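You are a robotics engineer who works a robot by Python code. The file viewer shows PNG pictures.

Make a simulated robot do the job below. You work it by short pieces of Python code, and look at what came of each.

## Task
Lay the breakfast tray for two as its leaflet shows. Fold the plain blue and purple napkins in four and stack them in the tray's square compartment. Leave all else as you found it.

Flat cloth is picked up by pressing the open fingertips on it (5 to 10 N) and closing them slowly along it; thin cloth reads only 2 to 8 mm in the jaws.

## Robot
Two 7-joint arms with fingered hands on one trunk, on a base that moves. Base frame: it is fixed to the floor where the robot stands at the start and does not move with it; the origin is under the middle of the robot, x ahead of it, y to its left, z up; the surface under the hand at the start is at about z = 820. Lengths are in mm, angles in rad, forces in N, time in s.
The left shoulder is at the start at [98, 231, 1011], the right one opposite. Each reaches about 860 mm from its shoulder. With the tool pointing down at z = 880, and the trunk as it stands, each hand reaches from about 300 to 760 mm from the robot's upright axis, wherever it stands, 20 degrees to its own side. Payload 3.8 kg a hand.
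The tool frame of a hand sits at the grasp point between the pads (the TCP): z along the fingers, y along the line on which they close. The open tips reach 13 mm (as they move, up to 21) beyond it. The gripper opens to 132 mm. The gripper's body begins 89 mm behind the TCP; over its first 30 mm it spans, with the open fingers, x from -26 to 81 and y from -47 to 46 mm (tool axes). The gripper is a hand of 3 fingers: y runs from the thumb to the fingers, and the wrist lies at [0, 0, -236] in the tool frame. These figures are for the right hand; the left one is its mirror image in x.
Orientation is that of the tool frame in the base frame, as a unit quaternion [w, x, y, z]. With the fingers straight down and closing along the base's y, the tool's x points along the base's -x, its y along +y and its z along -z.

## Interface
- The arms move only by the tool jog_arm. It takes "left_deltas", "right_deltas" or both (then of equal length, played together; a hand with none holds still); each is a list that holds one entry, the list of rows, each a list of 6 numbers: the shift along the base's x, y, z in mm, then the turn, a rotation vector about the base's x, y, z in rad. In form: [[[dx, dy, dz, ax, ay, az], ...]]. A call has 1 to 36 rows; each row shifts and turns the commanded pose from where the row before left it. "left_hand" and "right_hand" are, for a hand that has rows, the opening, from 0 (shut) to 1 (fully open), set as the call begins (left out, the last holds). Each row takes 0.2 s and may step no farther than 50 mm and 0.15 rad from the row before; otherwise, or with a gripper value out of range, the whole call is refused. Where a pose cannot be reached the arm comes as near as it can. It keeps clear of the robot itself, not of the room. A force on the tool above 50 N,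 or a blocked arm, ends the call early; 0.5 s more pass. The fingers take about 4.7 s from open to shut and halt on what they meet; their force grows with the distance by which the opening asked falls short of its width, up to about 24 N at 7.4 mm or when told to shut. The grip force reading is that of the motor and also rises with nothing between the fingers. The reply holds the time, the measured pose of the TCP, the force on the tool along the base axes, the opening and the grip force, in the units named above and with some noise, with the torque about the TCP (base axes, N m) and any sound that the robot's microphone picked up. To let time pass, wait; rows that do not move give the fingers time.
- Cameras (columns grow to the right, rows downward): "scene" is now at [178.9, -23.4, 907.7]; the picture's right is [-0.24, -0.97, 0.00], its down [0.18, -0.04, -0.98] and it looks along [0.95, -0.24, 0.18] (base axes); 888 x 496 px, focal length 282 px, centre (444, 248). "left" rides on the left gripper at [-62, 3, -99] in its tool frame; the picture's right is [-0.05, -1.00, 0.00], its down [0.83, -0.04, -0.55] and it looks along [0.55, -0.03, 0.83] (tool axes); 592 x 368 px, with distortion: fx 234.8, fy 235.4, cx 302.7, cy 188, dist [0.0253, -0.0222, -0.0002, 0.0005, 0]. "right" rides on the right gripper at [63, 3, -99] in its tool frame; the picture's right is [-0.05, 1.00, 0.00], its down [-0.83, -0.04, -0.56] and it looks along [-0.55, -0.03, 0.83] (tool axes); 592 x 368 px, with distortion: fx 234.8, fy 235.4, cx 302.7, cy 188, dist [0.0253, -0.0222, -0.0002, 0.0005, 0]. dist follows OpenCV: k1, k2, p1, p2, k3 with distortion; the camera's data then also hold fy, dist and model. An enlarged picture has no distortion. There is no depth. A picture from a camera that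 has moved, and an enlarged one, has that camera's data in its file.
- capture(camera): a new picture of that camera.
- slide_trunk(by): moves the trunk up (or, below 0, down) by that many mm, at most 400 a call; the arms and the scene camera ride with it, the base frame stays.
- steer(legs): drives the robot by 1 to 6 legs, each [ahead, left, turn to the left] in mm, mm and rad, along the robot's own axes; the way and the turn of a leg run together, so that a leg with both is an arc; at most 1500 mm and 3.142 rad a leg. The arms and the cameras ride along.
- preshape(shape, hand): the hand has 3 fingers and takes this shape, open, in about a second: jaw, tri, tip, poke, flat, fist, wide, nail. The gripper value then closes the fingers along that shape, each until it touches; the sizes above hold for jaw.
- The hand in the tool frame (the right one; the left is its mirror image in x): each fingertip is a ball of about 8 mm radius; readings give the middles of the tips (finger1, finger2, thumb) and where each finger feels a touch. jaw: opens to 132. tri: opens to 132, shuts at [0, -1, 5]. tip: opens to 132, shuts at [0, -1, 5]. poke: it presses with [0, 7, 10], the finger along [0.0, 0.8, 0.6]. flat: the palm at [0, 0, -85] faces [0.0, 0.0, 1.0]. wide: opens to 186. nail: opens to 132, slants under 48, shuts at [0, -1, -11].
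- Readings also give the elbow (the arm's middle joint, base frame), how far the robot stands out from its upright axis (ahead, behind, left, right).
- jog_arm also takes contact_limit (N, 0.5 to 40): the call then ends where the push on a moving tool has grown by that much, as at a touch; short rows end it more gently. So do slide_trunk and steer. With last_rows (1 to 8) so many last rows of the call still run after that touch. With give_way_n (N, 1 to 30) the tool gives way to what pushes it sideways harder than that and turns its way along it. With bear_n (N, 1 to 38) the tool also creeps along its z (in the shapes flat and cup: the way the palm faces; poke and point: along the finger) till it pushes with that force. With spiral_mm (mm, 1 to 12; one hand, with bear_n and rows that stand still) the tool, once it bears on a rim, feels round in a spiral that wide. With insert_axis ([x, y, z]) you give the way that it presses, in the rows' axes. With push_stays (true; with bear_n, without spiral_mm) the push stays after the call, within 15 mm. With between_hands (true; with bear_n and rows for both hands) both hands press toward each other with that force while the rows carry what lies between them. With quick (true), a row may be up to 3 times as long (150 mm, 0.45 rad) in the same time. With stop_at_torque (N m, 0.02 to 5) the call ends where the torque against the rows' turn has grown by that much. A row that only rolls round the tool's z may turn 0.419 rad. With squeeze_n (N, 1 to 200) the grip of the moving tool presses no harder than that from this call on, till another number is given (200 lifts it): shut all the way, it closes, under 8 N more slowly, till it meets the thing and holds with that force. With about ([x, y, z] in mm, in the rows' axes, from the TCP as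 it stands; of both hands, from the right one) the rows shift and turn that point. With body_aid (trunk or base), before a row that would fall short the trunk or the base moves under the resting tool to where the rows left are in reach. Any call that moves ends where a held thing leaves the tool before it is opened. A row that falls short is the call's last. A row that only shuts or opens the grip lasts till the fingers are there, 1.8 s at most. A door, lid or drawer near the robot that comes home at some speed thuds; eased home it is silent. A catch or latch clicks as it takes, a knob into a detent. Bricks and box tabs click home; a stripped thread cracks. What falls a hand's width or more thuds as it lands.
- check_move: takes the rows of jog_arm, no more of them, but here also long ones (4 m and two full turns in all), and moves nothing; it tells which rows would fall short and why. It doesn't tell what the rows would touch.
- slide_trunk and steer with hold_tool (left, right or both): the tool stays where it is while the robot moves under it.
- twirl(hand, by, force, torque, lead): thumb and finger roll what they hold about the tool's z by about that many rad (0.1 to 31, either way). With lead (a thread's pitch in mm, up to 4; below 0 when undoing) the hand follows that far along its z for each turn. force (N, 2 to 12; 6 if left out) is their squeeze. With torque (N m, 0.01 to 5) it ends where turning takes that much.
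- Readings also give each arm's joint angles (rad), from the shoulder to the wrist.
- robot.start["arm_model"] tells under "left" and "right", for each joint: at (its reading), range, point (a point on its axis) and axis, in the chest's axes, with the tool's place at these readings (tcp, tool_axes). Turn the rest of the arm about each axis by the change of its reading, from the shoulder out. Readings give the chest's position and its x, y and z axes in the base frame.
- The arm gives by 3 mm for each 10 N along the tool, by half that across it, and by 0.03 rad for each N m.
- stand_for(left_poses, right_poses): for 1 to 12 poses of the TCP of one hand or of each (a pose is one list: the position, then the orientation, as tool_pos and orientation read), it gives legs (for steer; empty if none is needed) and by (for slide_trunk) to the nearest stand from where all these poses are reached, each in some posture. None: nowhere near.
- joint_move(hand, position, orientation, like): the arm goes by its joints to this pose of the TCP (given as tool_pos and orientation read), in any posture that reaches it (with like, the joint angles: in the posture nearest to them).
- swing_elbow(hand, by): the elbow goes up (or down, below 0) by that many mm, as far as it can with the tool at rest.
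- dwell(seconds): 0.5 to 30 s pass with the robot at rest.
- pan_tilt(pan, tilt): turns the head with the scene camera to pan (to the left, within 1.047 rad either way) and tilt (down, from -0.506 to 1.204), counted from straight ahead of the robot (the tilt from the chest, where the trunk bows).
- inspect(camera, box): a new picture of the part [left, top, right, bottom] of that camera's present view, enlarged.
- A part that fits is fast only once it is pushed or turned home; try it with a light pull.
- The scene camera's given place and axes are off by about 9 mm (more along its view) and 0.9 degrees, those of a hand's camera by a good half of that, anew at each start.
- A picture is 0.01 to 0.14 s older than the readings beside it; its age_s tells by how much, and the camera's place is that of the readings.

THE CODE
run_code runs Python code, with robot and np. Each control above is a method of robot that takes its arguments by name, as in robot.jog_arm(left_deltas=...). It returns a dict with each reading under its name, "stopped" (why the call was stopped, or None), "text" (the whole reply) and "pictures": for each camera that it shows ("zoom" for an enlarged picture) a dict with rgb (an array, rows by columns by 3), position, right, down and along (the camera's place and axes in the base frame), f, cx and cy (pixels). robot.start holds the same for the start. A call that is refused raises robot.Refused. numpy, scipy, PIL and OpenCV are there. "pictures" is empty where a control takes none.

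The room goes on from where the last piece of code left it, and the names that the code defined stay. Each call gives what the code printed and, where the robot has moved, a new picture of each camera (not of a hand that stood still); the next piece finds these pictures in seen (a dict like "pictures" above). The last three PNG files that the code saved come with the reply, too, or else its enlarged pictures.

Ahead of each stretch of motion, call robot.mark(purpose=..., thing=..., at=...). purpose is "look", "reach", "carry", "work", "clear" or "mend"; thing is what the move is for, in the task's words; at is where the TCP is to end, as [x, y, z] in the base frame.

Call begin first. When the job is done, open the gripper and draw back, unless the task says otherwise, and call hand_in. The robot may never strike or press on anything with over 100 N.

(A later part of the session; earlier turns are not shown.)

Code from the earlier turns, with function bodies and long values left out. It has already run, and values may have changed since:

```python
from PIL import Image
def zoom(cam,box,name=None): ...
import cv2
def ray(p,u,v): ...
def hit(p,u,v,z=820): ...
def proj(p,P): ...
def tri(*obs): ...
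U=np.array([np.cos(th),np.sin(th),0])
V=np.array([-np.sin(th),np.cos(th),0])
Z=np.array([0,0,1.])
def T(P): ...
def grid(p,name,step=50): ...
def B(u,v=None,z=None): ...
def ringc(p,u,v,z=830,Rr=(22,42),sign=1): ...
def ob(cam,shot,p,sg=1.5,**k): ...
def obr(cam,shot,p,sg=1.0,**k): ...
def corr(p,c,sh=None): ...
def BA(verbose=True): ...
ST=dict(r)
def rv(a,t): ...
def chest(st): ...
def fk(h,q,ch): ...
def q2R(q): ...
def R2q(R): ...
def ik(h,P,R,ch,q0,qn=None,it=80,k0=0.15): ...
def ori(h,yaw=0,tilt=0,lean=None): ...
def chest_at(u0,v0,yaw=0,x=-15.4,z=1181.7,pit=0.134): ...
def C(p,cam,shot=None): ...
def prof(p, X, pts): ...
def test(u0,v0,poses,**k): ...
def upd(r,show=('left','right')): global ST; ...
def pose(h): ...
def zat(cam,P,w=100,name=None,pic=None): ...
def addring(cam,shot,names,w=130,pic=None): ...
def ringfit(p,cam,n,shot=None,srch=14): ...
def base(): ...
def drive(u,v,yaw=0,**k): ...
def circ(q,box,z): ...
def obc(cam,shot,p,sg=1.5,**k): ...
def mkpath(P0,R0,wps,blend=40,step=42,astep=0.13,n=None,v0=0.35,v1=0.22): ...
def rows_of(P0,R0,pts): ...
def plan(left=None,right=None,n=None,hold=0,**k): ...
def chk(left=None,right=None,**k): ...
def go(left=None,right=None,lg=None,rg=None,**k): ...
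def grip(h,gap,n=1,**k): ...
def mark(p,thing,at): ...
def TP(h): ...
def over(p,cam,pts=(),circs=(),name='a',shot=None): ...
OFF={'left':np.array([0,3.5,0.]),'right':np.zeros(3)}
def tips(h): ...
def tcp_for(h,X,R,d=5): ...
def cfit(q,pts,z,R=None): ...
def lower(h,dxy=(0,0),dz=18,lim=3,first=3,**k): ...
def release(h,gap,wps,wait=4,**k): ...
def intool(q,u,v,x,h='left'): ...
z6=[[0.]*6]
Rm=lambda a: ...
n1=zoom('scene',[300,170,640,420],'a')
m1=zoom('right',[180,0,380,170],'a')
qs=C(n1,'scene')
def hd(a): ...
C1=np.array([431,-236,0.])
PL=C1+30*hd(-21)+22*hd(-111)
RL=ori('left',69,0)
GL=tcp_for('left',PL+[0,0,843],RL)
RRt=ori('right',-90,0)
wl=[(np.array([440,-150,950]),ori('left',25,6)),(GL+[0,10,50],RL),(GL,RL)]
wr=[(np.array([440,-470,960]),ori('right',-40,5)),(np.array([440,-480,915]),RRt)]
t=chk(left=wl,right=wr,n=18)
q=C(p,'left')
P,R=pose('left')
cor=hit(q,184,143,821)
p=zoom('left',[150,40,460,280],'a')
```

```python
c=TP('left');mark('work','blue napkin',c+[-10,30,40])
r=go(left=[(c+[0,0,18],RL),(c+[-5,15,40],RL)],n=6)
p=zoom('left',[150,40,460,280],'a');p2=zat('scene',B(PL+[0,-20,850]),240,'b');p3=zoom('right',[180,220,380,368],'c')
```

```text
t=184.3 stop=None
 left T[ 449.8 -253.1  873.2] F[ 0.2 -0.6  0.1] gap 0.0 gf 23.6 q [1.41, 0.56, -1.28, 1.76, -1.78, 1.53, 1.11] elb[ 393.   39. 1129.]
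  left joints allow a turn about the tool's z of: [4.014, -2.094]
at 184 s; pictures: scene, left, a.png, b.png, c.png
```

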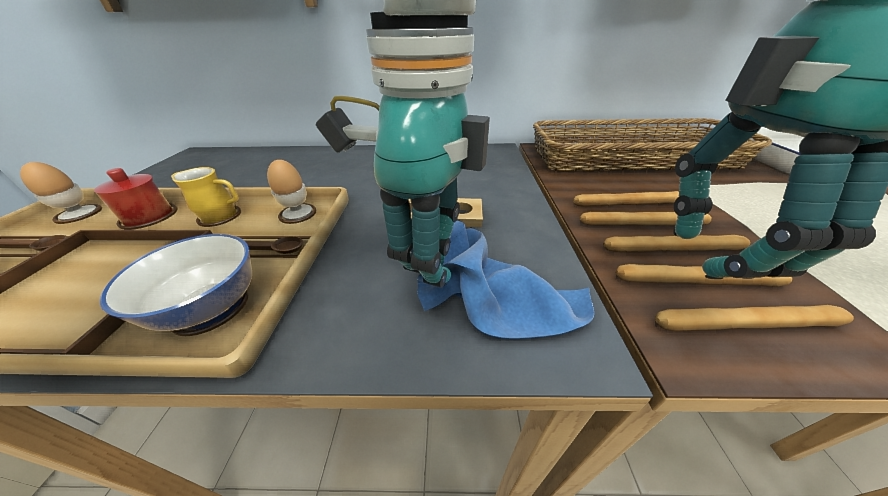

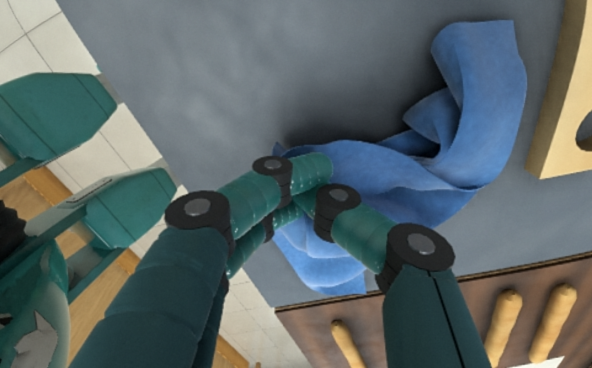

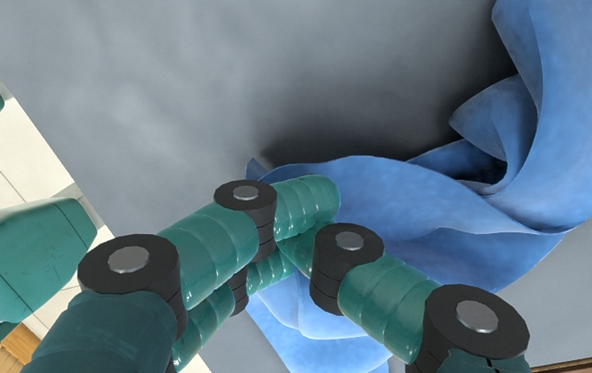

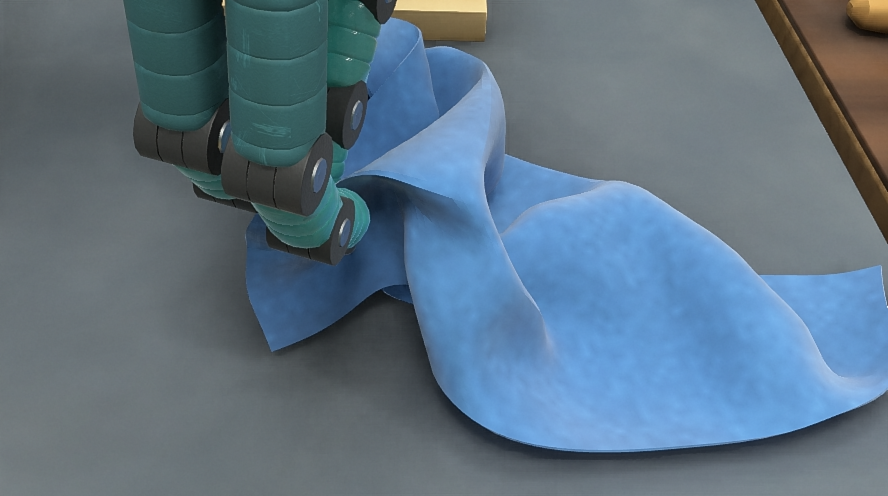

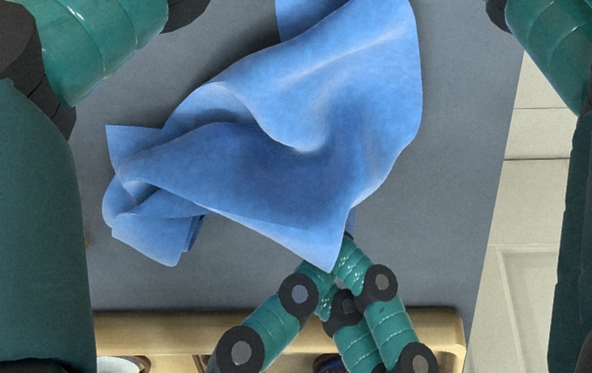

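```python
RL=ori('left',88,0);mark('work','blue napkin',[430,-150,872])
r=go(left=[(np.array([436,-200,878]),ori('left',80,0)),(np.array([430,-150,872]),RL)],n=9)
p2=zoom('scene',[280,170,640,420],'b');p3=zoom('right',[180,150,400,368],'c')
```

```text
t=186.8 stop=None
 left T[ 430.2 -150.2  872.1] F[ 0.1 -0.8  0.2] gap 0.0 gf 24.1 q [1.28, 0.87, -1.24, 2.03, -1.79, 1.51, 1.37] elb[ 354.  139. 1132.]
  left joints allow a turn about the tool's z of: [4.363, -1.745]
at 187 s; pictures: scene, left, b.png, c.png
```

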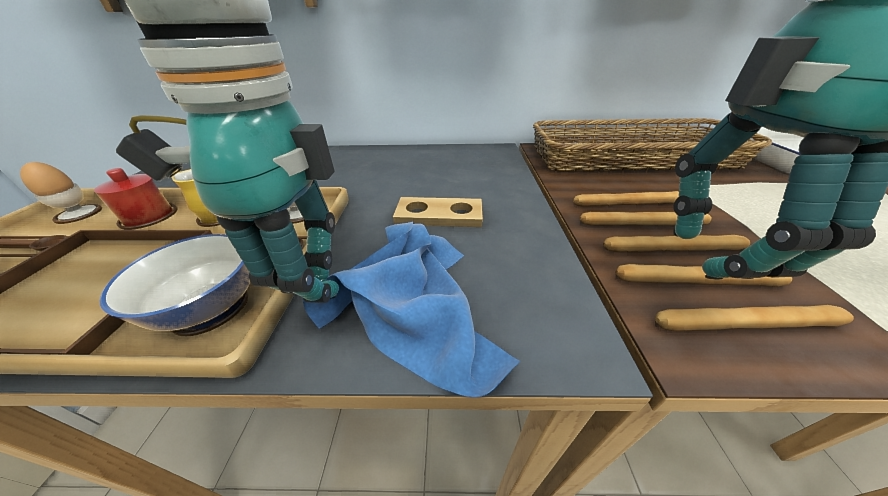

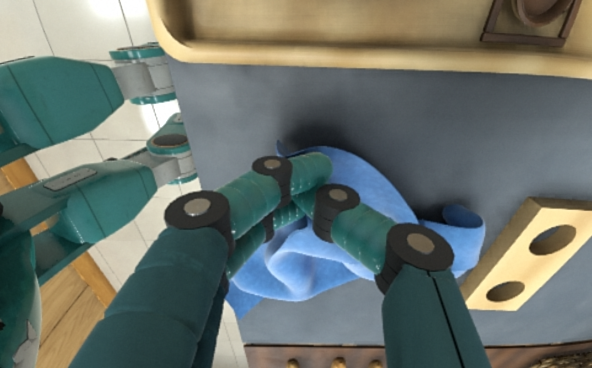

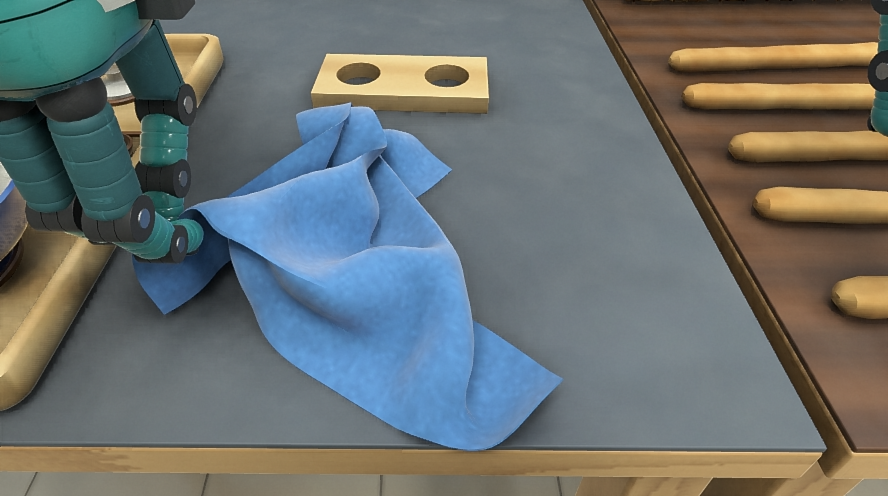

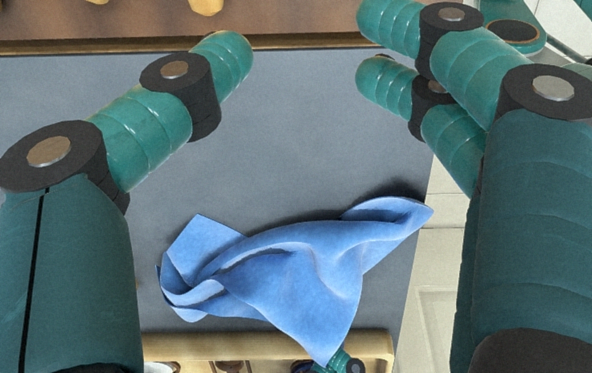

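```python
RL2=ori('left',88,22,-90)
w=[(np.array([455,-190,980]),ori('left',88,8,-90)),(np.array([470,-215,1135]),RL2)]
t=chk(left=w)
if 'every row' in t:
    mark('work','blue napkin',w[-1][0]);r=go(left=w,step=28,hold=3)
    p2=zoom('scene',[200,0,620,330],'b');p3=zoom('right',[150,150,450,368],'c')
```

```text
10 rows: every row is in reach
left fingertips at the last pose, as now bent (base frame): [[415.0, -312.0, 1128.0], [400.0, -332.0, 1134.0], [408.0, -322.0, 1133.0]]
t=190.1 stop=None
 left T[ 469.5 -215.1 1134.5] F[-0.  -0.8 -0.2] gap 0.0 gf 24.1 q [1.58, 0.91, -0.82, 1.82, -1.28, 1.61, 1.28] elb[ 366.  125. 1233.]
  left_mean force: [-0.38, -0.95, -0.05] | right_mean force: [0.08, -0.44, 0.24] | left joints allow a turn about the tool's z of: [4.189, -1.745]
at 191 s; pictures: scene, left, b.png, c.png
```

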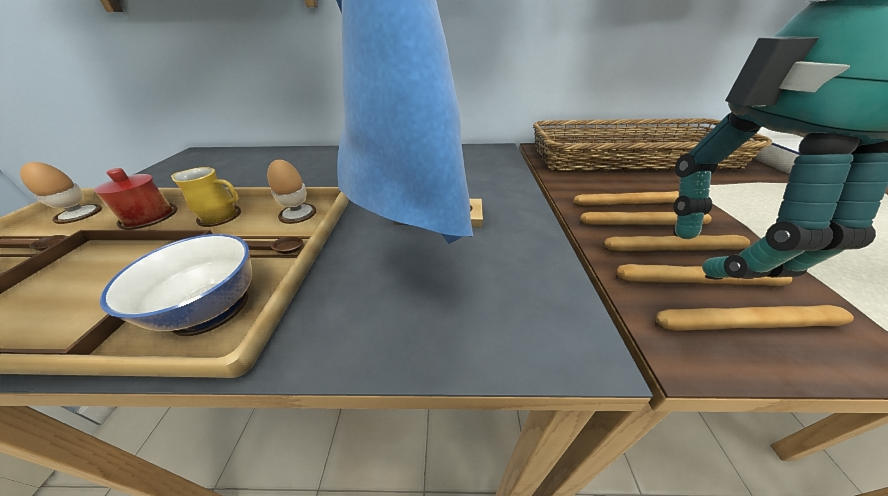

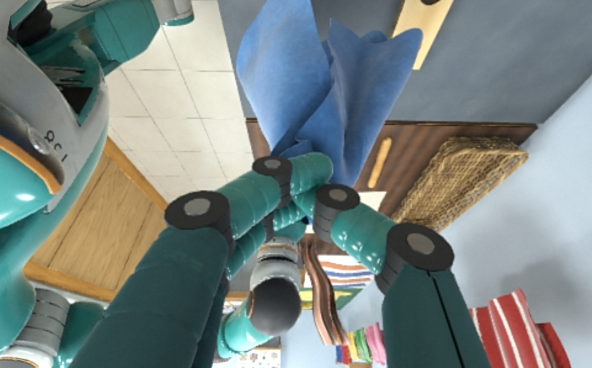

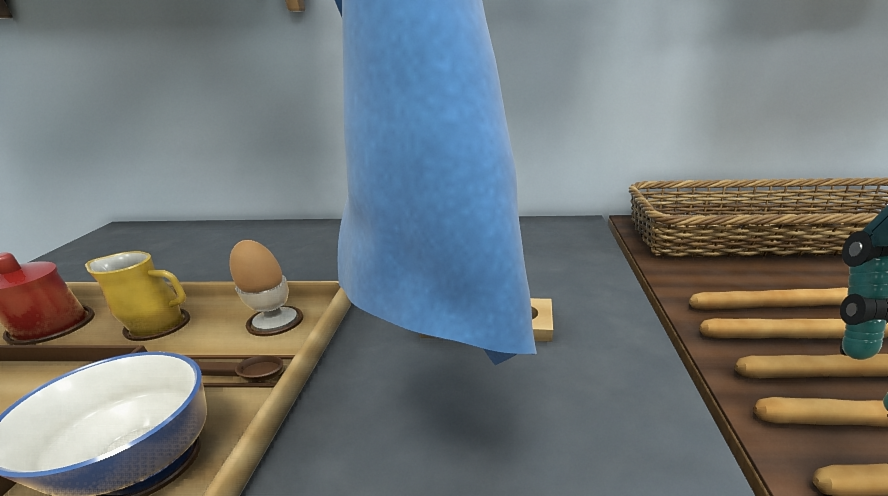

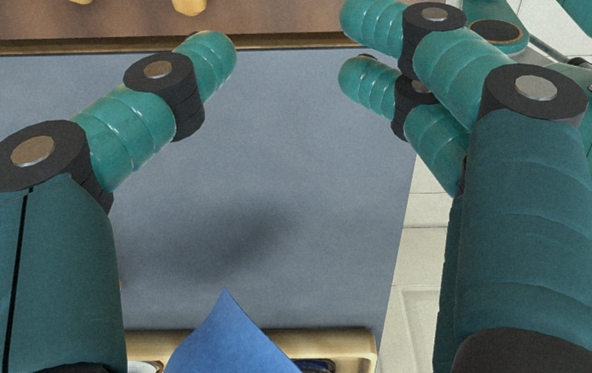

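```python
RL3=ori('left',88,38,-90);RH=ori('right',-90,80,90)
wl=[(np.array([470,-200,1215]),RL3)]
wr=[(np.array([465,-450,975]),ori('right',-90,35,90)),(np.array([485,-385,1005]),RH)]
ch=chest(ST)
for h,P,R in[('left',*wl[-1]),('right',*wr[-1]),('right',np.array([490,-260,1010]),RH)]:
    q,e,er,pts=ik(h,B(P),R,ch,ST[h+'_joint angles']);print(round(e),q.round(2).tolist(),T(pts[3]),T(pts[5]))
t=chk(left=wl,right=wr)
if 'every row' in t:
    mark('reach','blue napkin',[490,-270,1010]);r=go(left=wl,right=wr,rg=70,hold=2)
    p2=zoom('scene',[280,0,600,230],'b');p3=zoom('right',[130,60,480,368],'c')
```

```text
0 [1.53, 1.02, -0.63, 1.77, -1.11, 1.52, 1.19] [ 344.4  159.8 1234.8] [ 470.   -54.5 1401.4]
0 [0.68, 1.1, -0.65, 1.73, -0.57, 0.97, 0.09] [ 225.6 -765.4 1064.5] [ 485.  -617.8 1046.1]
0 [0.8, 0.83, -0.71, 1.78, -0.91, 0.77, 0.39] [ 276.8 -700.7 1023.7] [ 490.  -492.8 1051.1]
14 rows: every row is in reach
left fingertips at the last pose, as now bent (base frame): [[419.0, -299.0, 1206.0], [405.0, -317.0, 1218.0], [412.0, -307.0, 1213.0]]
right fingertips at the last pose, as now bent (base frame): [[357.0, -481.0, 992.0], [358.0, -476.0, 1016.0], [405.0, -491.0, 1004.0]]
t=195.0 stop=None
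 left T[ 470.3 -199.6 1214.9] F[-0.4 -1.6 -0.4] gap 0.0 gf 24.1 q [1.52, 1.02, -0.62, 1.77, -1.11, 1.52, 1.2] elb[ 344.  161. 1233.]
 right T[ 485.3 -385.  1005.3] F[-0.5 -0.4 -0.2] gap 70.0 gf 0.2 q [0.65, 1.07, -0.59, 1.72, -0.63, 0.99, 0.14] elb[ 224. -762. 1053.]
  left_mean force: [-1.0, -1.43, -0.53] | right_mean force: [-0.58, -0.42, -0.05] | left joints allow a turn about the tool's z of: [4.189, -1.92] | right joints allow a turn about the tool's z of: [4.014, -3.491]
at 195 s; pictures: scene, right, left, b.png, c.png
```

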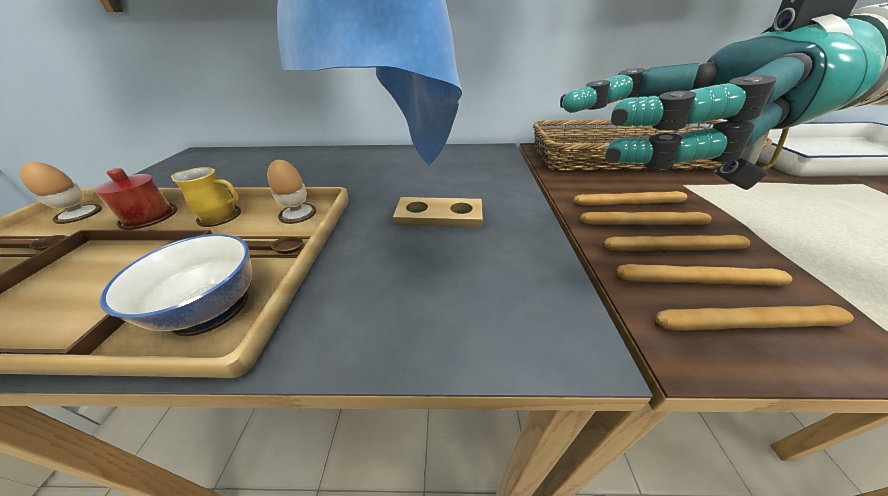

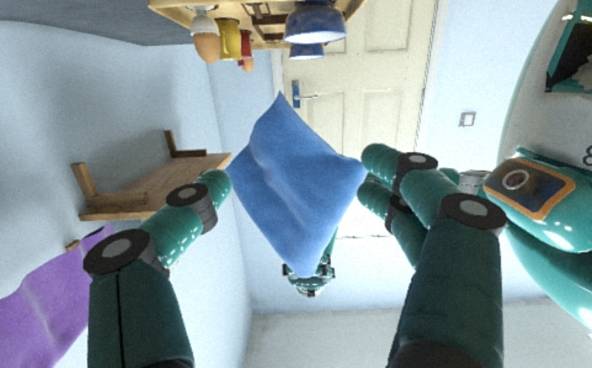

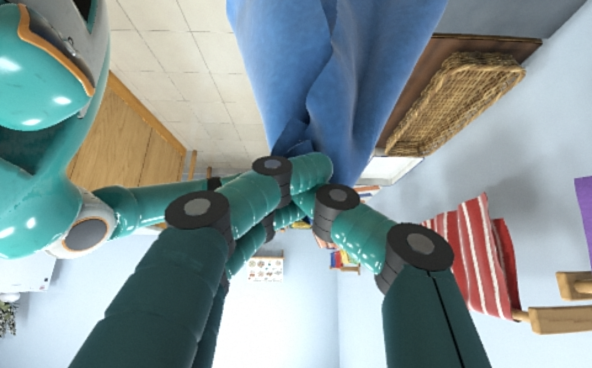

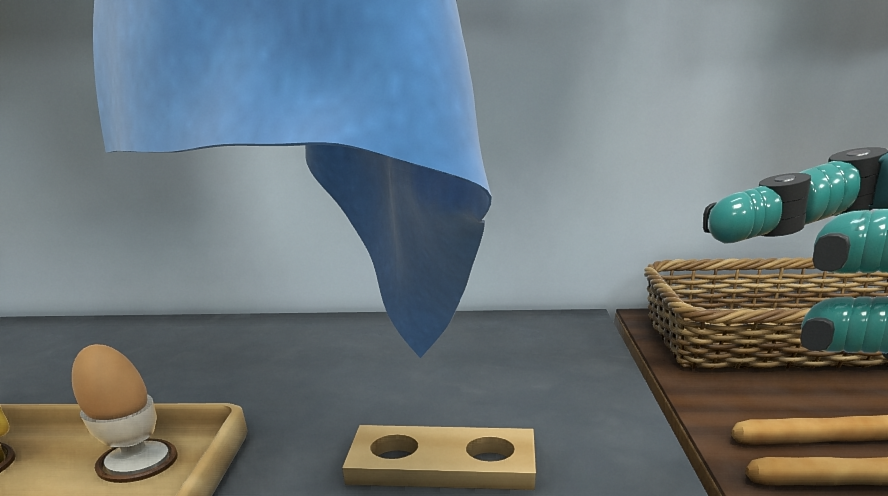

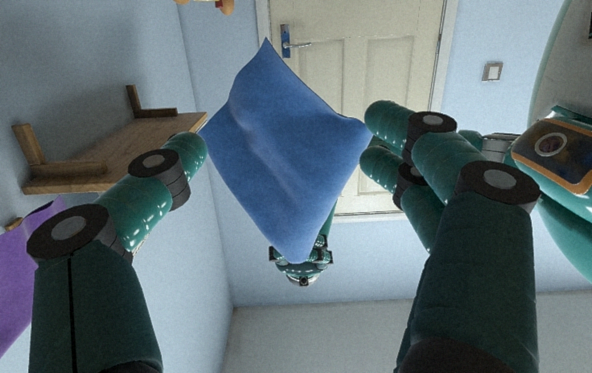

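```python
qs=C(p2,'scene');qr=C(p3,'right');G=T(tips('left').mean(0));print('grasp',G,'cam',T(qs['position']))
X,e=tri((qs,421,357),(qr,267,36));print('tip',T(X),e,np.linalg.norm(T(X)-G))
im=p3['rgb'].copy()
for (uv,col) in[((106,152),(255,0,0)),((490,195),(0,255,0)),((484,221),(255,255,0)),((307,146),(255,0,255))]:
    o,d=ray(qs,*uv)
    for u in range(360,640,20):
        t=(u-o@U)/(d@U);a=proj(qr,o+t*d);cv2.circle(im,(int(a[0]),int(a[1])),3 if u%100==0 else 1,col,-1)
    print(uv,[(T(o+(u-o@U)/(d@U)*d).round().tolist(),round(np.linalg.norm(T(o+(u-o@U)/(d@U)*d)-G))) for u in(380,420,480,560)])
Image.fromarray(cv2.resize(im,None,fx=1.6,fy=1.6)).save('a.png')
p4=zoom('right',[215,80,385,310],'b');p5=zoom('left',[190,0,470,230],'c')
```

```text
grasp [ 469.2 -201.  1212.9] cam [ 255.2 -266.3 1051. ]
tip [ 499.7 -249.2  958.1] [6.2, 6.2] 261.105207540638
(106, 152) [([380.0, -204.0, 1038.0], 196), ([420.0, -184.0, 1034.0], 186), ([480.0, -154.0, 1028.0], 191), ([560.0, -114.0, 1020.0], 231)]
(490, 195) [([380.0, -271.0, 1030.0], 215), ([420.0, -273.0, 1024.0], 208), ([480.0, -275.0, 1014.0], 213), ([560.0, -279.0, 1001.0], 243)]
(484, 221) [([380.0, -270.0, 1026.0], 218), ([420.0, -272.0, 1018.0], 213), ([480.0, -274.0, 1006.0], 219), ([560.0, -276.0, 990.0], 252)]
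(307, 146) [([380.0, -239.0, 1039.0], 200), ([420.0, -231.0, 1035.0], 187), ([480.0, -218.0, 1029.0], 185), ([560.0, -201.0, 1021.0], 213)]
at 195 s; pictures: a.png, b.png, c.png
```

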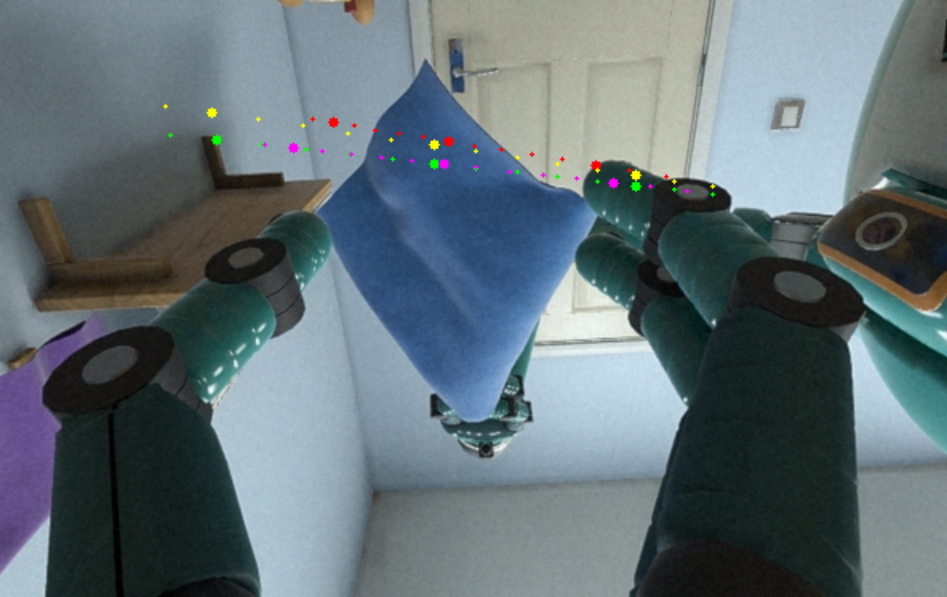

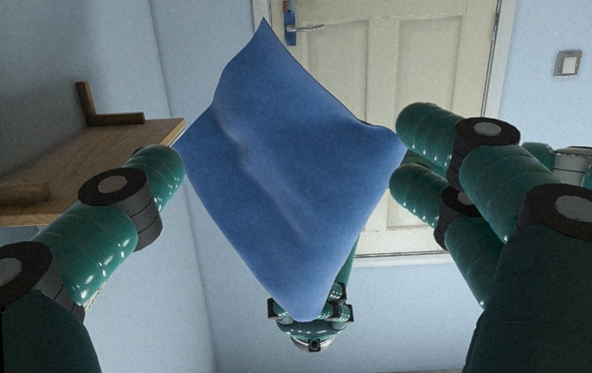

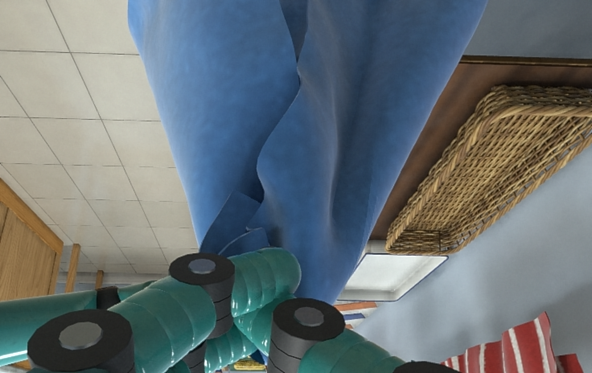

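```python
w=[(np.array([470,-190,1215]),ori('left',25,32,-90)),(np.array([470,-180,1215]),ori('left',-35,38,-90)),(np.array([470,-170,1215]),ori('left',-92,50,-90))]
t=chk(left=w)
if 'every row' in t:
    mark('work','blue napkin',w[-1][0]);r=go(left=w,hold=4,astep=0.14)
    p2=zoom('scene',[230,0,550,230],'b');p4=zoom('right',[195,70,405,320],'c')
```

```text
27 rows: every row is in reach
left fingertips at the last pose, as now bent (base frame): [[407.0, -284.0, 1222.0], [420.0, -273.0, 1203.0], [413.0, -277.0, 1213.0]]
t=201.5 stop=None
 left T[ 469.6 -170.5 1214.7] F[-1.5 -2.2 -0.6] gap 1.5 gf 2.7 q [1.2, 0.82, -0.14, 1.82, -1.25, 1.7, -1.93] elb[ 348.  148. 1130.]
  left_mean force: [-2.04, -1.74, -0.77] | right_mean force: [-0.49, -0.34, -0.18] | left joints allow a turn about the tool's z of: [1.047, -5.411]
at 201 s; pictures: scene, left, b.png, c.png
```

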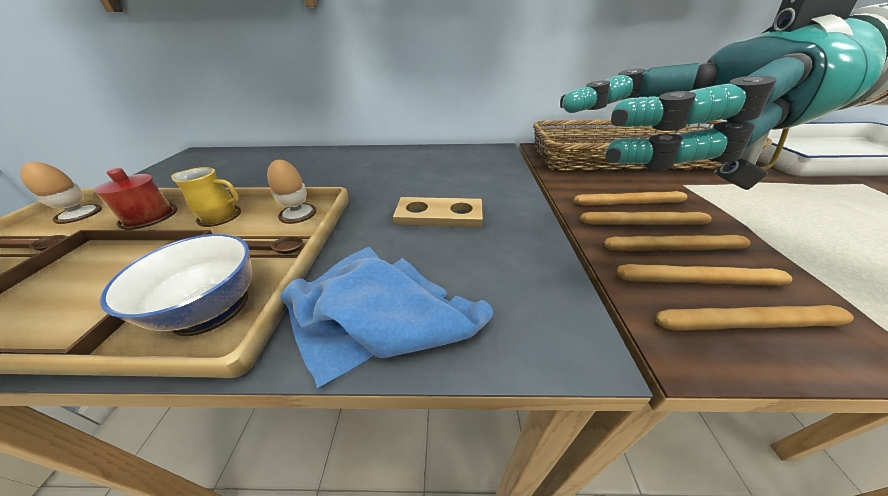

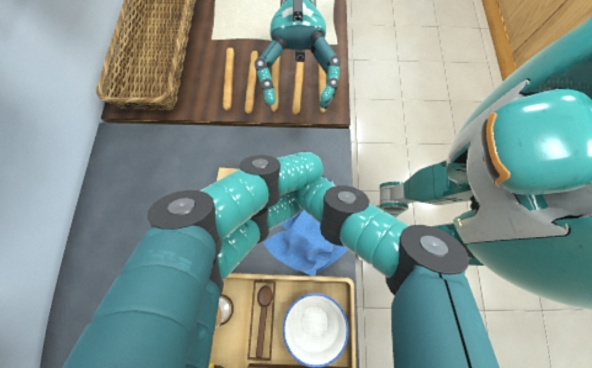

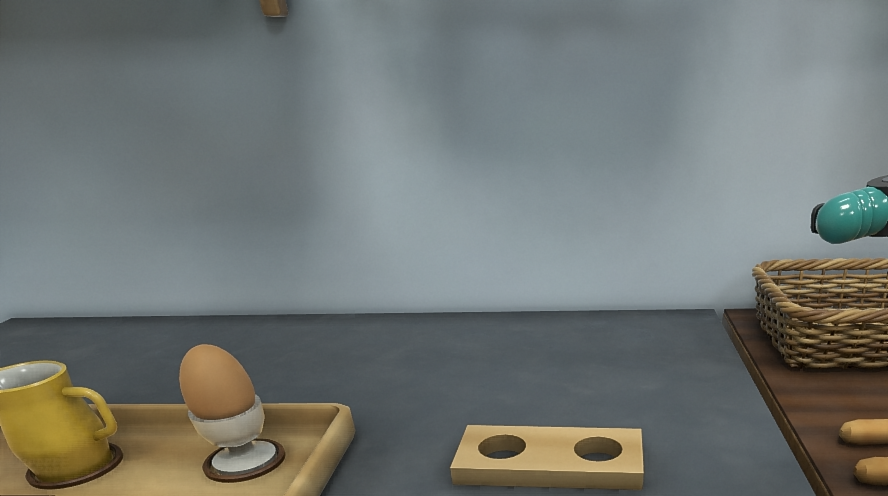

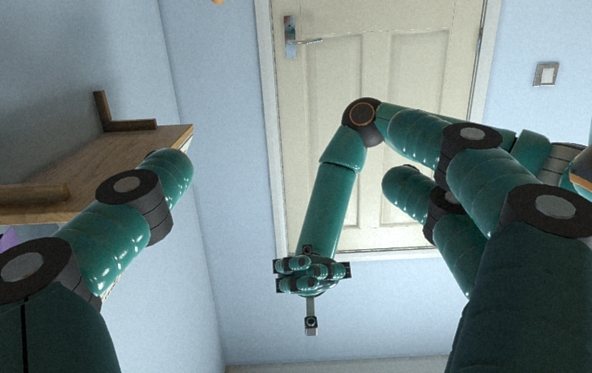

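```python
S11=dict(seen);n1=zoom('scene',[265,235,515,395],'a');m1=zoom('left',[240,185,380,290],'b')
qs=C(n1,'scene')
print(r['text'][-600:])
```

```text
ght_finger_gap: 70.0
right_finger_force: 0.1
right_shape: jaw
right_fingertips: [[12.1, 42.7, 5.3], [-11.8, 43.3, 5.1], [0.5, -44.3, 4.8]]
right_joint angles: [0.649, 1.066, -0.588, 1.723, -0.632, 0.993, 0.136]
right_elbow: [37.2, -793.0, 1052.9]
left joints allow a turn about the tool's z of: [1.047, -5.411]
trunk travel left (down, up): [-480.0, 1.0]
robot x, y, heading: [-6.1, -270.7, -0.237]
stands out: [500.0, 280.0, 490.0, 570.0]
chest position: [-23.7, -266.1, 1182.5]
chest axes: [[0.9631, -0.2367, -0.128], [0.2387, 0.9711, 0.0], [0.1243, -0.0306, 0.9918]]
head pan, tilt: [0.002, 0.682]
at 201 s; pictures: a.png, b.png
```

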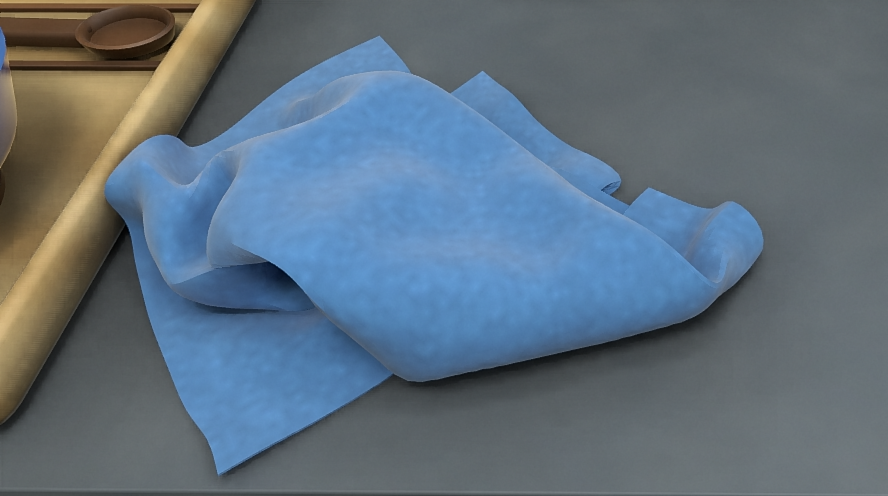

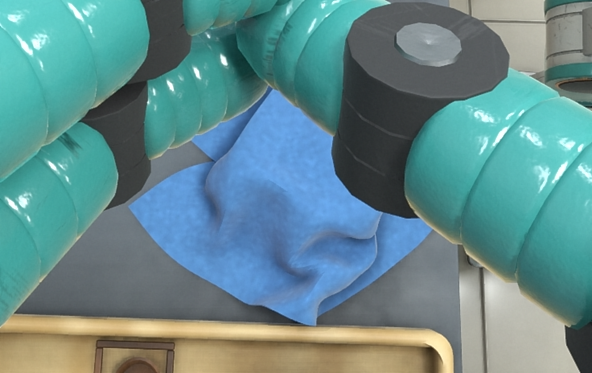

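```python
def topview(p,cam,u0,u1,v0,v1,z=819,sc=2.5,gridstep=50,shot=None):
    q=C(p,cam,shot);uu,vv=np.meshgrid(np.arange(u1,u0,-1/sc),np.arange(v1,v0,-1/sc),indexing='ij')
    X=uu[...,None]*U+vv[...,None]*V+z*Z;uv=proj(q,X.reshape(-1,3)).reshape(uu.shape+(2,)).astype(np.float32)-.5
    im=cv2.remap(p['rgb'],uv[...,0],uv[...,1],cv2.INTER_CUBIC)
    for u in range(int(np.ceil(u0/gridstep))*gridstep,int(u1),gridstep):
        y=int((u1-u)*sc);im[y,::4]=(255,255,0);cv2.putText(im,str(u),(2,y-2),0,.4,(255,255,0),1)
    for v in range(int(np.ceil(v0/gridstep))*gridstep,int(v1),gridstep):
        x=int((v1-v)*sc)
        if x<im.shape[1]: im[::4,x]=(255,255,0);cv2.putText(im,str(v),(x+2,12),0,.4,(255,255,0),1)
    return im
def save(name,*ims): Image.fromarray(np.hstack(ims)).save(name+'.png')
save('a',topview(n1,'scene',340,600,-340,-80,sc=2.2),topview(m1,'left',340,600,-340,-80,sc=2.2))
for n,uv in dict(K1=(219,474),a=(150,330),b=(390,377),K2=(380,37),c=(410,72),d=(270,100),K3=(483,71),e=(590,158),K4=(650,187),f=(712,209)).items(): print(n,T(hit(qs,*uv,819)))
```

```text
K1 [ 363.6 -157.1  819. ]
a [ 406.9 -120.1  819. ]
b [ 391.4 -196.7  819. ]
K2 [ 550.3 -159.   819. ]
c [ 526.9 -176.5  819. ]
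d [ 510.4 -123.9  819. ]
K3 [ 527.2 -206.6  819. ]
e [ 477.9 -251.9  819. ]
K4 [ 463.8 -273.5  819. ]
f [ 453.7 -294.4  819. ]
at 201 s; pictures: a.png
```

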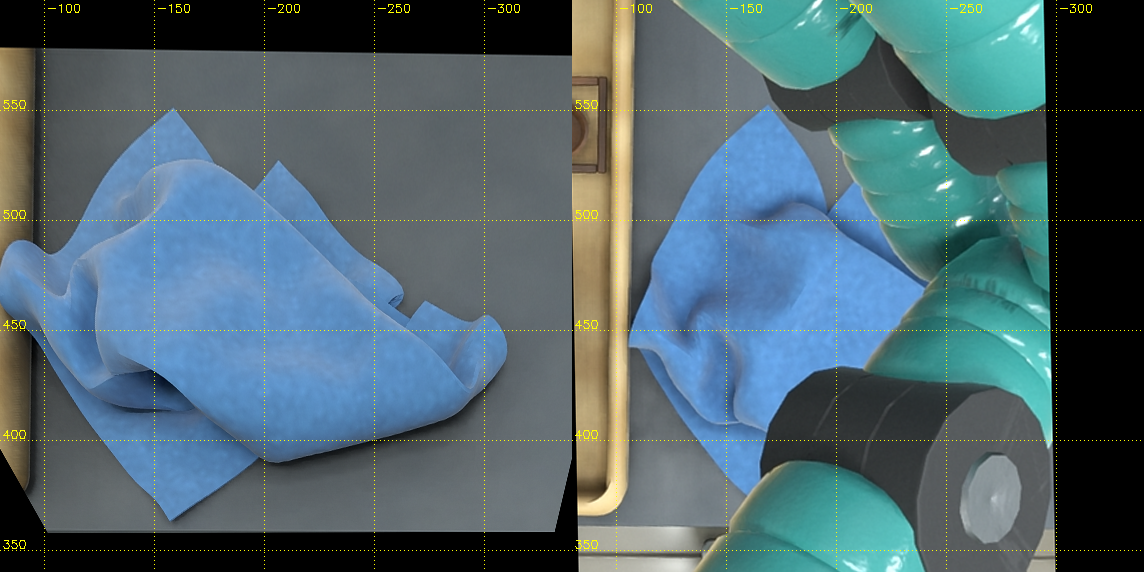

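```python
print(ST['left_fingertips'])
RK=ori('left',-125,0);RRt=ori('right',0,0)
PK2=np.array([515,-150,0.])
wl=[(np.array([500,-150,1020]),ori('left',-110,20,-90)),(PK2+[0,0,895],RK)]
wr=[(np.array([440,-420,960]),ori('right',-55,40,90)),(np.array([420,-400,925]),ori('right',-20,0))]
ch=chest(ST)
for h,P,R in[('left',*wl[-1]),('left',PK2+[0,0,835],RK),('left',PK2+[80,0,880],ori('left',-90,0)),('left',np.array([450,-160,1100]),ori('left',0,0))]:
    q,e,er,pts=ik(h,B(P),R,ch,ST[h+'_joint angles']);print(round(e),q.round(2).tolist(),T(pts[3]),T(pts[5]))
t=chk(left=wl,right=wr)
```

```text
[[-12.3, -2.0, 1.8], [12.1, 6.5, 5.0], [0.4, -5.1, -0.1]]
0 [1.11, 0.64, -0.81, 1.69, -1.97, 1.84, -2.67] [ 354.6   93.4 1064.4] [ 515.  -150.  1131.5]
0 [1.03, 0.61, -0.86, 1.63, -2.07, 1.74, -2.72] [ 340.9   90.5 1035.5] [ 515.  -150.  1071.5]
0 [1.23, 0.54, -0.85, 1.27, -2.01, 1.72, -2.3] [ 376.8   51.9 1083.6] [ 595.  -150.  1116.5]
0 [1.54, 0.81, -0.79, 1.88, -1.42, 1.99, -0.16] [ 379.1  102.5 1211.9] [ 450.  -160.1 1336.5]
17 rows: every row is in reach
left fingertips at the last pose, as now bent (base frame): [[455.0, -274.0, 893.0], [478.0, -264.0, 890.0], [462.0, -264.0, 895.0]]
right fingertips at the last pose, as now bent (base frame): [[299.0, -530.0, 920.0], [279.0, -517.0, 920.0], [338.0, -451.0, 921.0]]
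at 201 s; pictures: scene
```

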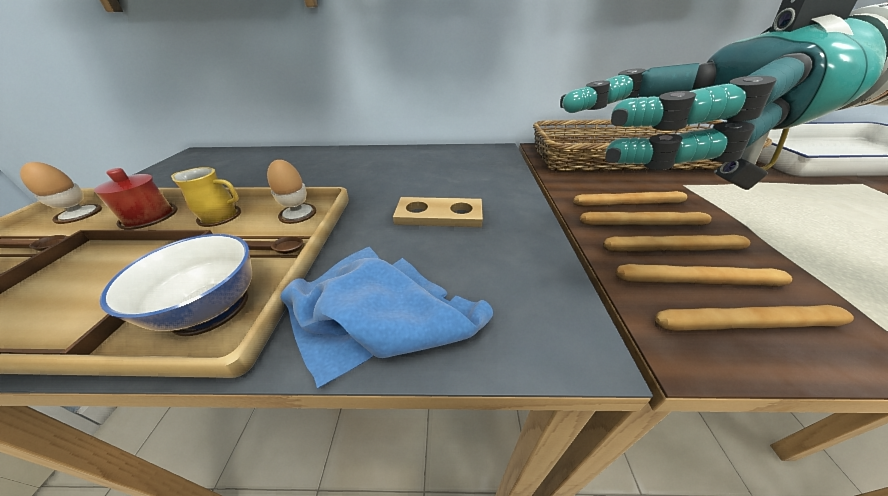

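```python
mark('mend','blue napkin',PK2+[0,0,835]);r=go(left=wl,right=wr,lg=52,rg=44)
p=zoom('left',[130,0,480,300],'a');save('b',topview(seen['left'],'left',340,600,-340,-80,sc=2.2),topview(seen['right'],'right',340,600,-340,-80,sc=2.2))
```

```text
t=205.3 stop=None
 left T[ 515.8 -150.   894.9] F[ 0.3 -0.4  0.3] gap 52.8 gf 0.0 q [1.22, 0.72, -0.98, 1.68, -1.84, 1.7, -2.63] elb[ 364.  105. 1102.]
 right T[ 420.4 -400.2  924.8] F[-0.2 -0.   0.5] gap 42.7 gf 0.0 q [1.31, 0.95, -1.12, 2.12, -1.69, 1.62, 0.19] elb[ 344. -687. 1153.]
  left joints allow a turn about the tool's z of: [0.349, -5.76] | right joints allow a turn about the tool's z of: [2.793, -3.142]
at 205 s; pictures: scene, right, left, a.png, b.png
```

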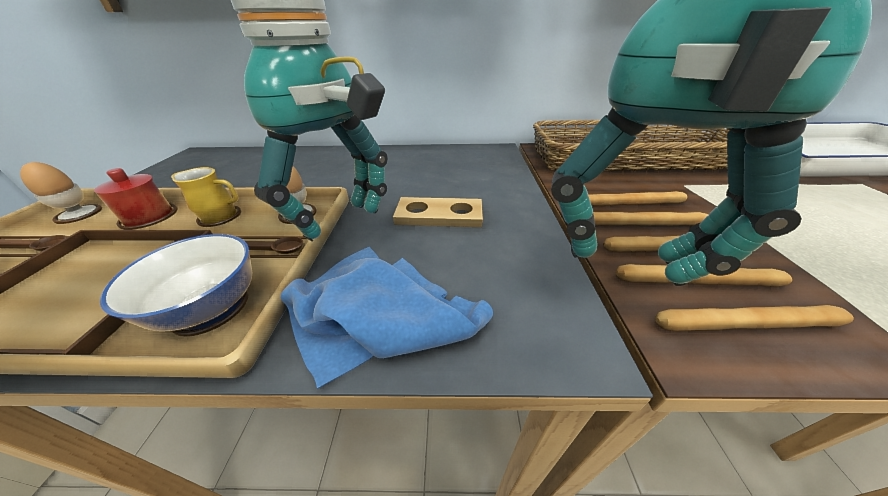

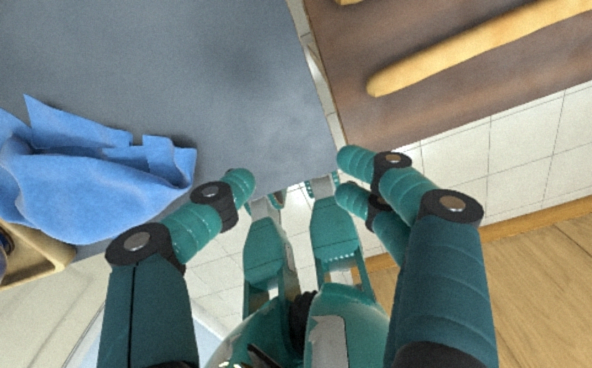

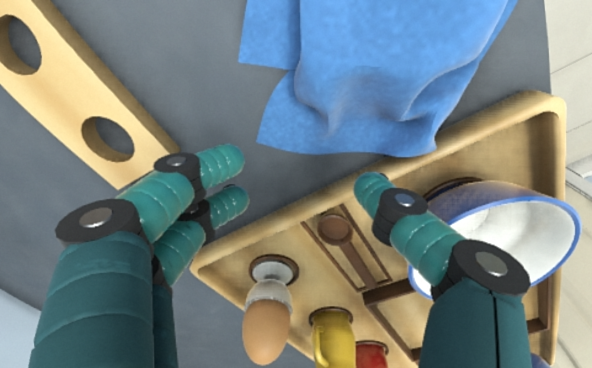

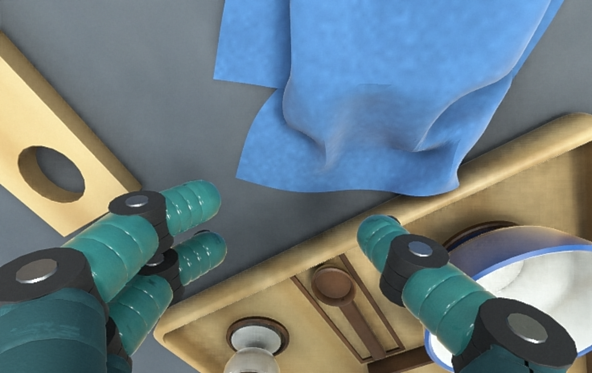

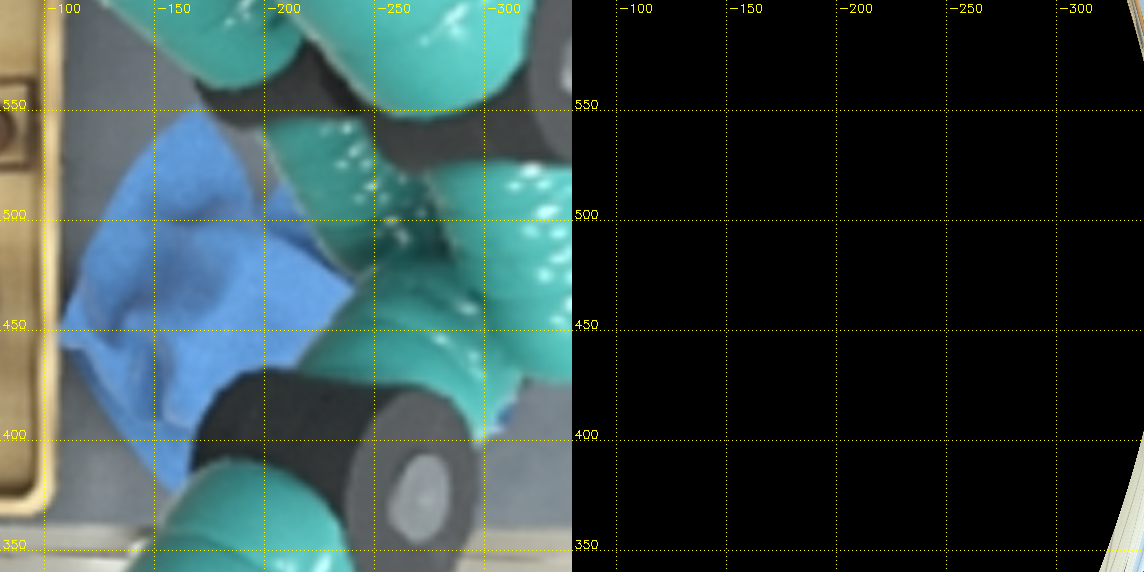

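```python
S12=dict(seen);q=C(p,'left');n1=zoom('scene',[265,235,515,395]);qs=C(n1,'scene')
X,e=tri((q,235,178),(qs,380,37));print('K2',T(X),e)
X,e=tri((q,214,78),(qs,483,71));print('K3',T(X),e)
X,e=tri((q,458,186),(qs,108,188));print('pleat',T(X),e)
pz=zoom('left',[225,30,455,175],'a')
save('b',topview(S12['left'],'left',400,600,-300,-80,z=822,sc=2.6),topview(n1,'scene',400,600,-300,-80,z=822,sc=2.6))
pr=zoom('right',[0,70,220,270],'c')
```

```text
K2 [ 550.7 -162.3  819.1] [3.3, 3.3]
K3 [ 524.4 -210.5  823. ] [3.4, 3.4]
pleat [ 443.2 -101.   841.6] [2.2, 2.2]
Traceback (most recent call last):
  File "code105", line 6, in <module>
    save('b',topview(S12['left'],'left',400,600,-300,-80,z=822,sc=2.6),topview(n1,'scene',400,600,-300,-80,z=822,sc=2.6))
             ~~~~~~~^^^^^^^^^^^^^^^^^^^^^^^^^^^^^^^^^^^^^^^^^^^^^^^^^^
  File "code102", line 6, in topview
    y=int((u1-u)*sc);im[y,::4]=(255,255,0);cv2.putText(im,str(u),(2,y-2),0,.4,(255,255,0),1)
                     ~~^^^^^^^
IndexError: index 520 is out of bounds for axis 0 with size 520
at 205 s; pictures: a.png
```

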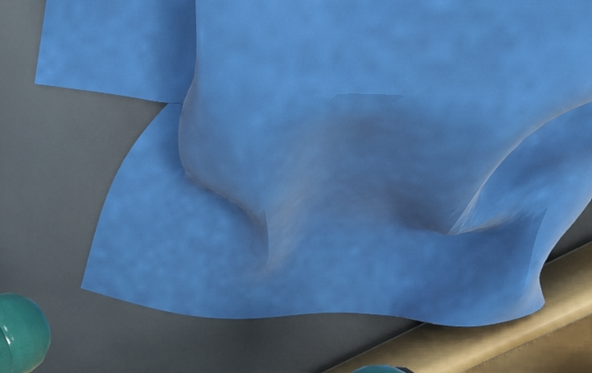

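```python
A=topview(S12['left'],'left',405,600,-300,-80,z=822,sc=2.6);Bm=topview(n1,'scene',405,600,-300,-80,z=822,sc=2.6)
def marks(im,pts,u1,v1,sc):
    for X in pts: cv2.circle(im,(int((v1-X[1])*sc),int((u1-X[0])*sc)),int(8*sc),(255,0,0),1)
    return im
RK=ori('left',-131,0);PK2=np.array([515,-152,0.]);GK=tcp_for('left',PK2+[0,0,830],RK)
tp=T(B(GK)+(np.array(ST['left_fingertips'])+OFF['left'])@RK.T);print(tp)
save('b',marks(A,tp,600,-80,2.6),marks(Bm,tp,600,-80,2.6))
pr=zoom('right',[0,70,220,270],'c')
```

```text
[[ 533.7 -184.8  829.2]
 [ 548.3 -164.6  831. ]
 [ 489.1 -128.9  831.3]]
at 205 s; pictures: b.png, c.png
```

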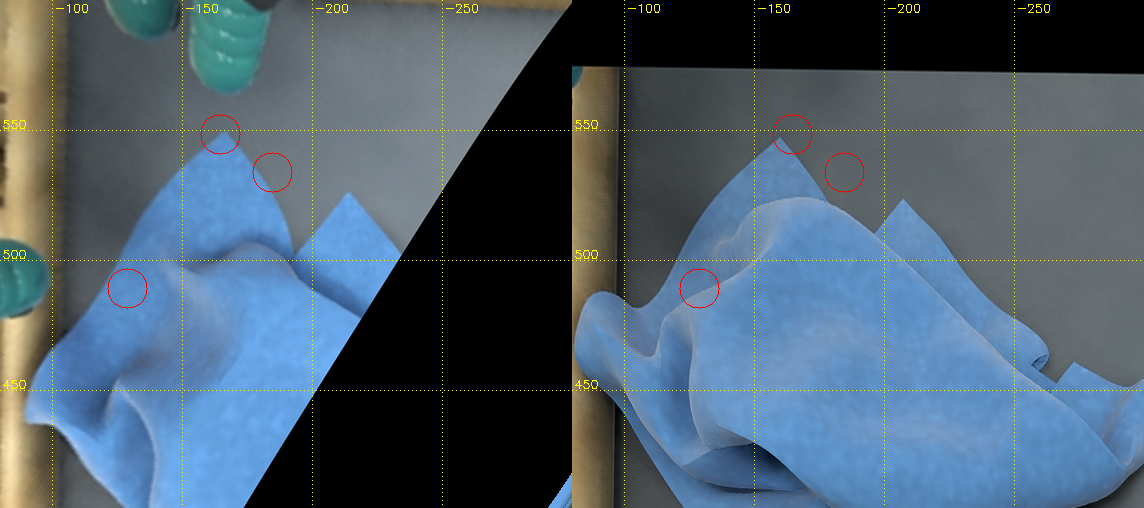

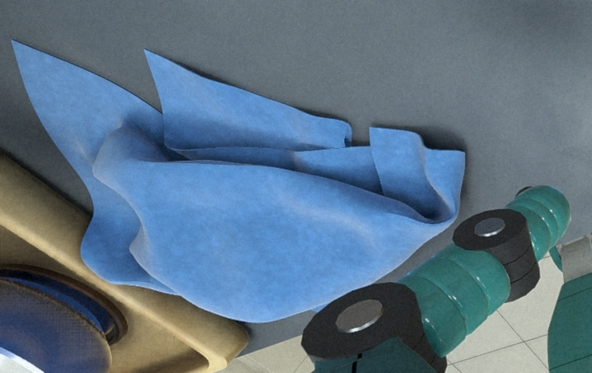

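```python
RK=ori('left',-129,0);PK2=np.array([503.5,-150.5,0.]);GK=tcp_for('left',PK2+[0,0,836],RK)
r=go(left=[(GK+[0,0,25],RK),(GK,RK)],n=5)
r=upd(robot.jog_arm(left_deltas=[z6*6],bear_n=6),show=['left'])
p0=zoom('left',[150,40,460,280],'c')
r=upd(robot.jog_arm(left_deltas=[z6*10],bear_n=6,left_hand=0,squeeze_n=7),show=['left']);print(ST['left_fingertips'])
p=zoom('left',[150,40,460,280],'a');p2=zat('scene',B(PK2+[0,0,840]),200,'b')
```

```text
t=206.7 stop=None
 left T[ 500.5 -148.3  841.1] F[ 0.1 -0.6  0.6] gap 52.8 gf 0.1 q [1.14, 0.72, -1.05, 1.72, -1.93, 1.6, -2.68] elb[ 351.  112. 1077.]
  left joints allow a turn about the tool's z of: [0.349, -5.934]
t=208.4 stop=None
 left T[ 501.1 -148.9  835. ] F[ 0.2 -0.4  6.4] gap 52.6 gf 0.1 q [1.13, 0.72, -1.06, 1.71, -1.94, 1.59, -2.68] elb[ 350.  112. 1074.]
  left_mean force: [0.18, -0.37, 3.85] | right_mean force: [-0.35, -0.17, 0.41] | left joints allow a turn about the tool's z of: [0.349, -5.934]
t=213.1 stop=None
 left T[ 501.2 -148.6  835.8] F[-0.6 -0.   4.8] gap 0.0 gf 7.1 q [1.13, 0.72, -1.06, 1.71, -1.94, 1.59, -2.68] elb[ 351.  111. 1074.]
  left_mean force: [-0.22, -0.23, 5.92] | right_mean force: [-0.48, 0.06, 0.06] | left joints allow a turn about the tool's z of: [0.349, -5.934]
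[[-11.7, 3.9, 4.7], [12.0, 3.4, 6.4], [0.0, -9.1, 4.9]]
at 213 s; pictures: scene, left, c.png, a.png, b.png
```

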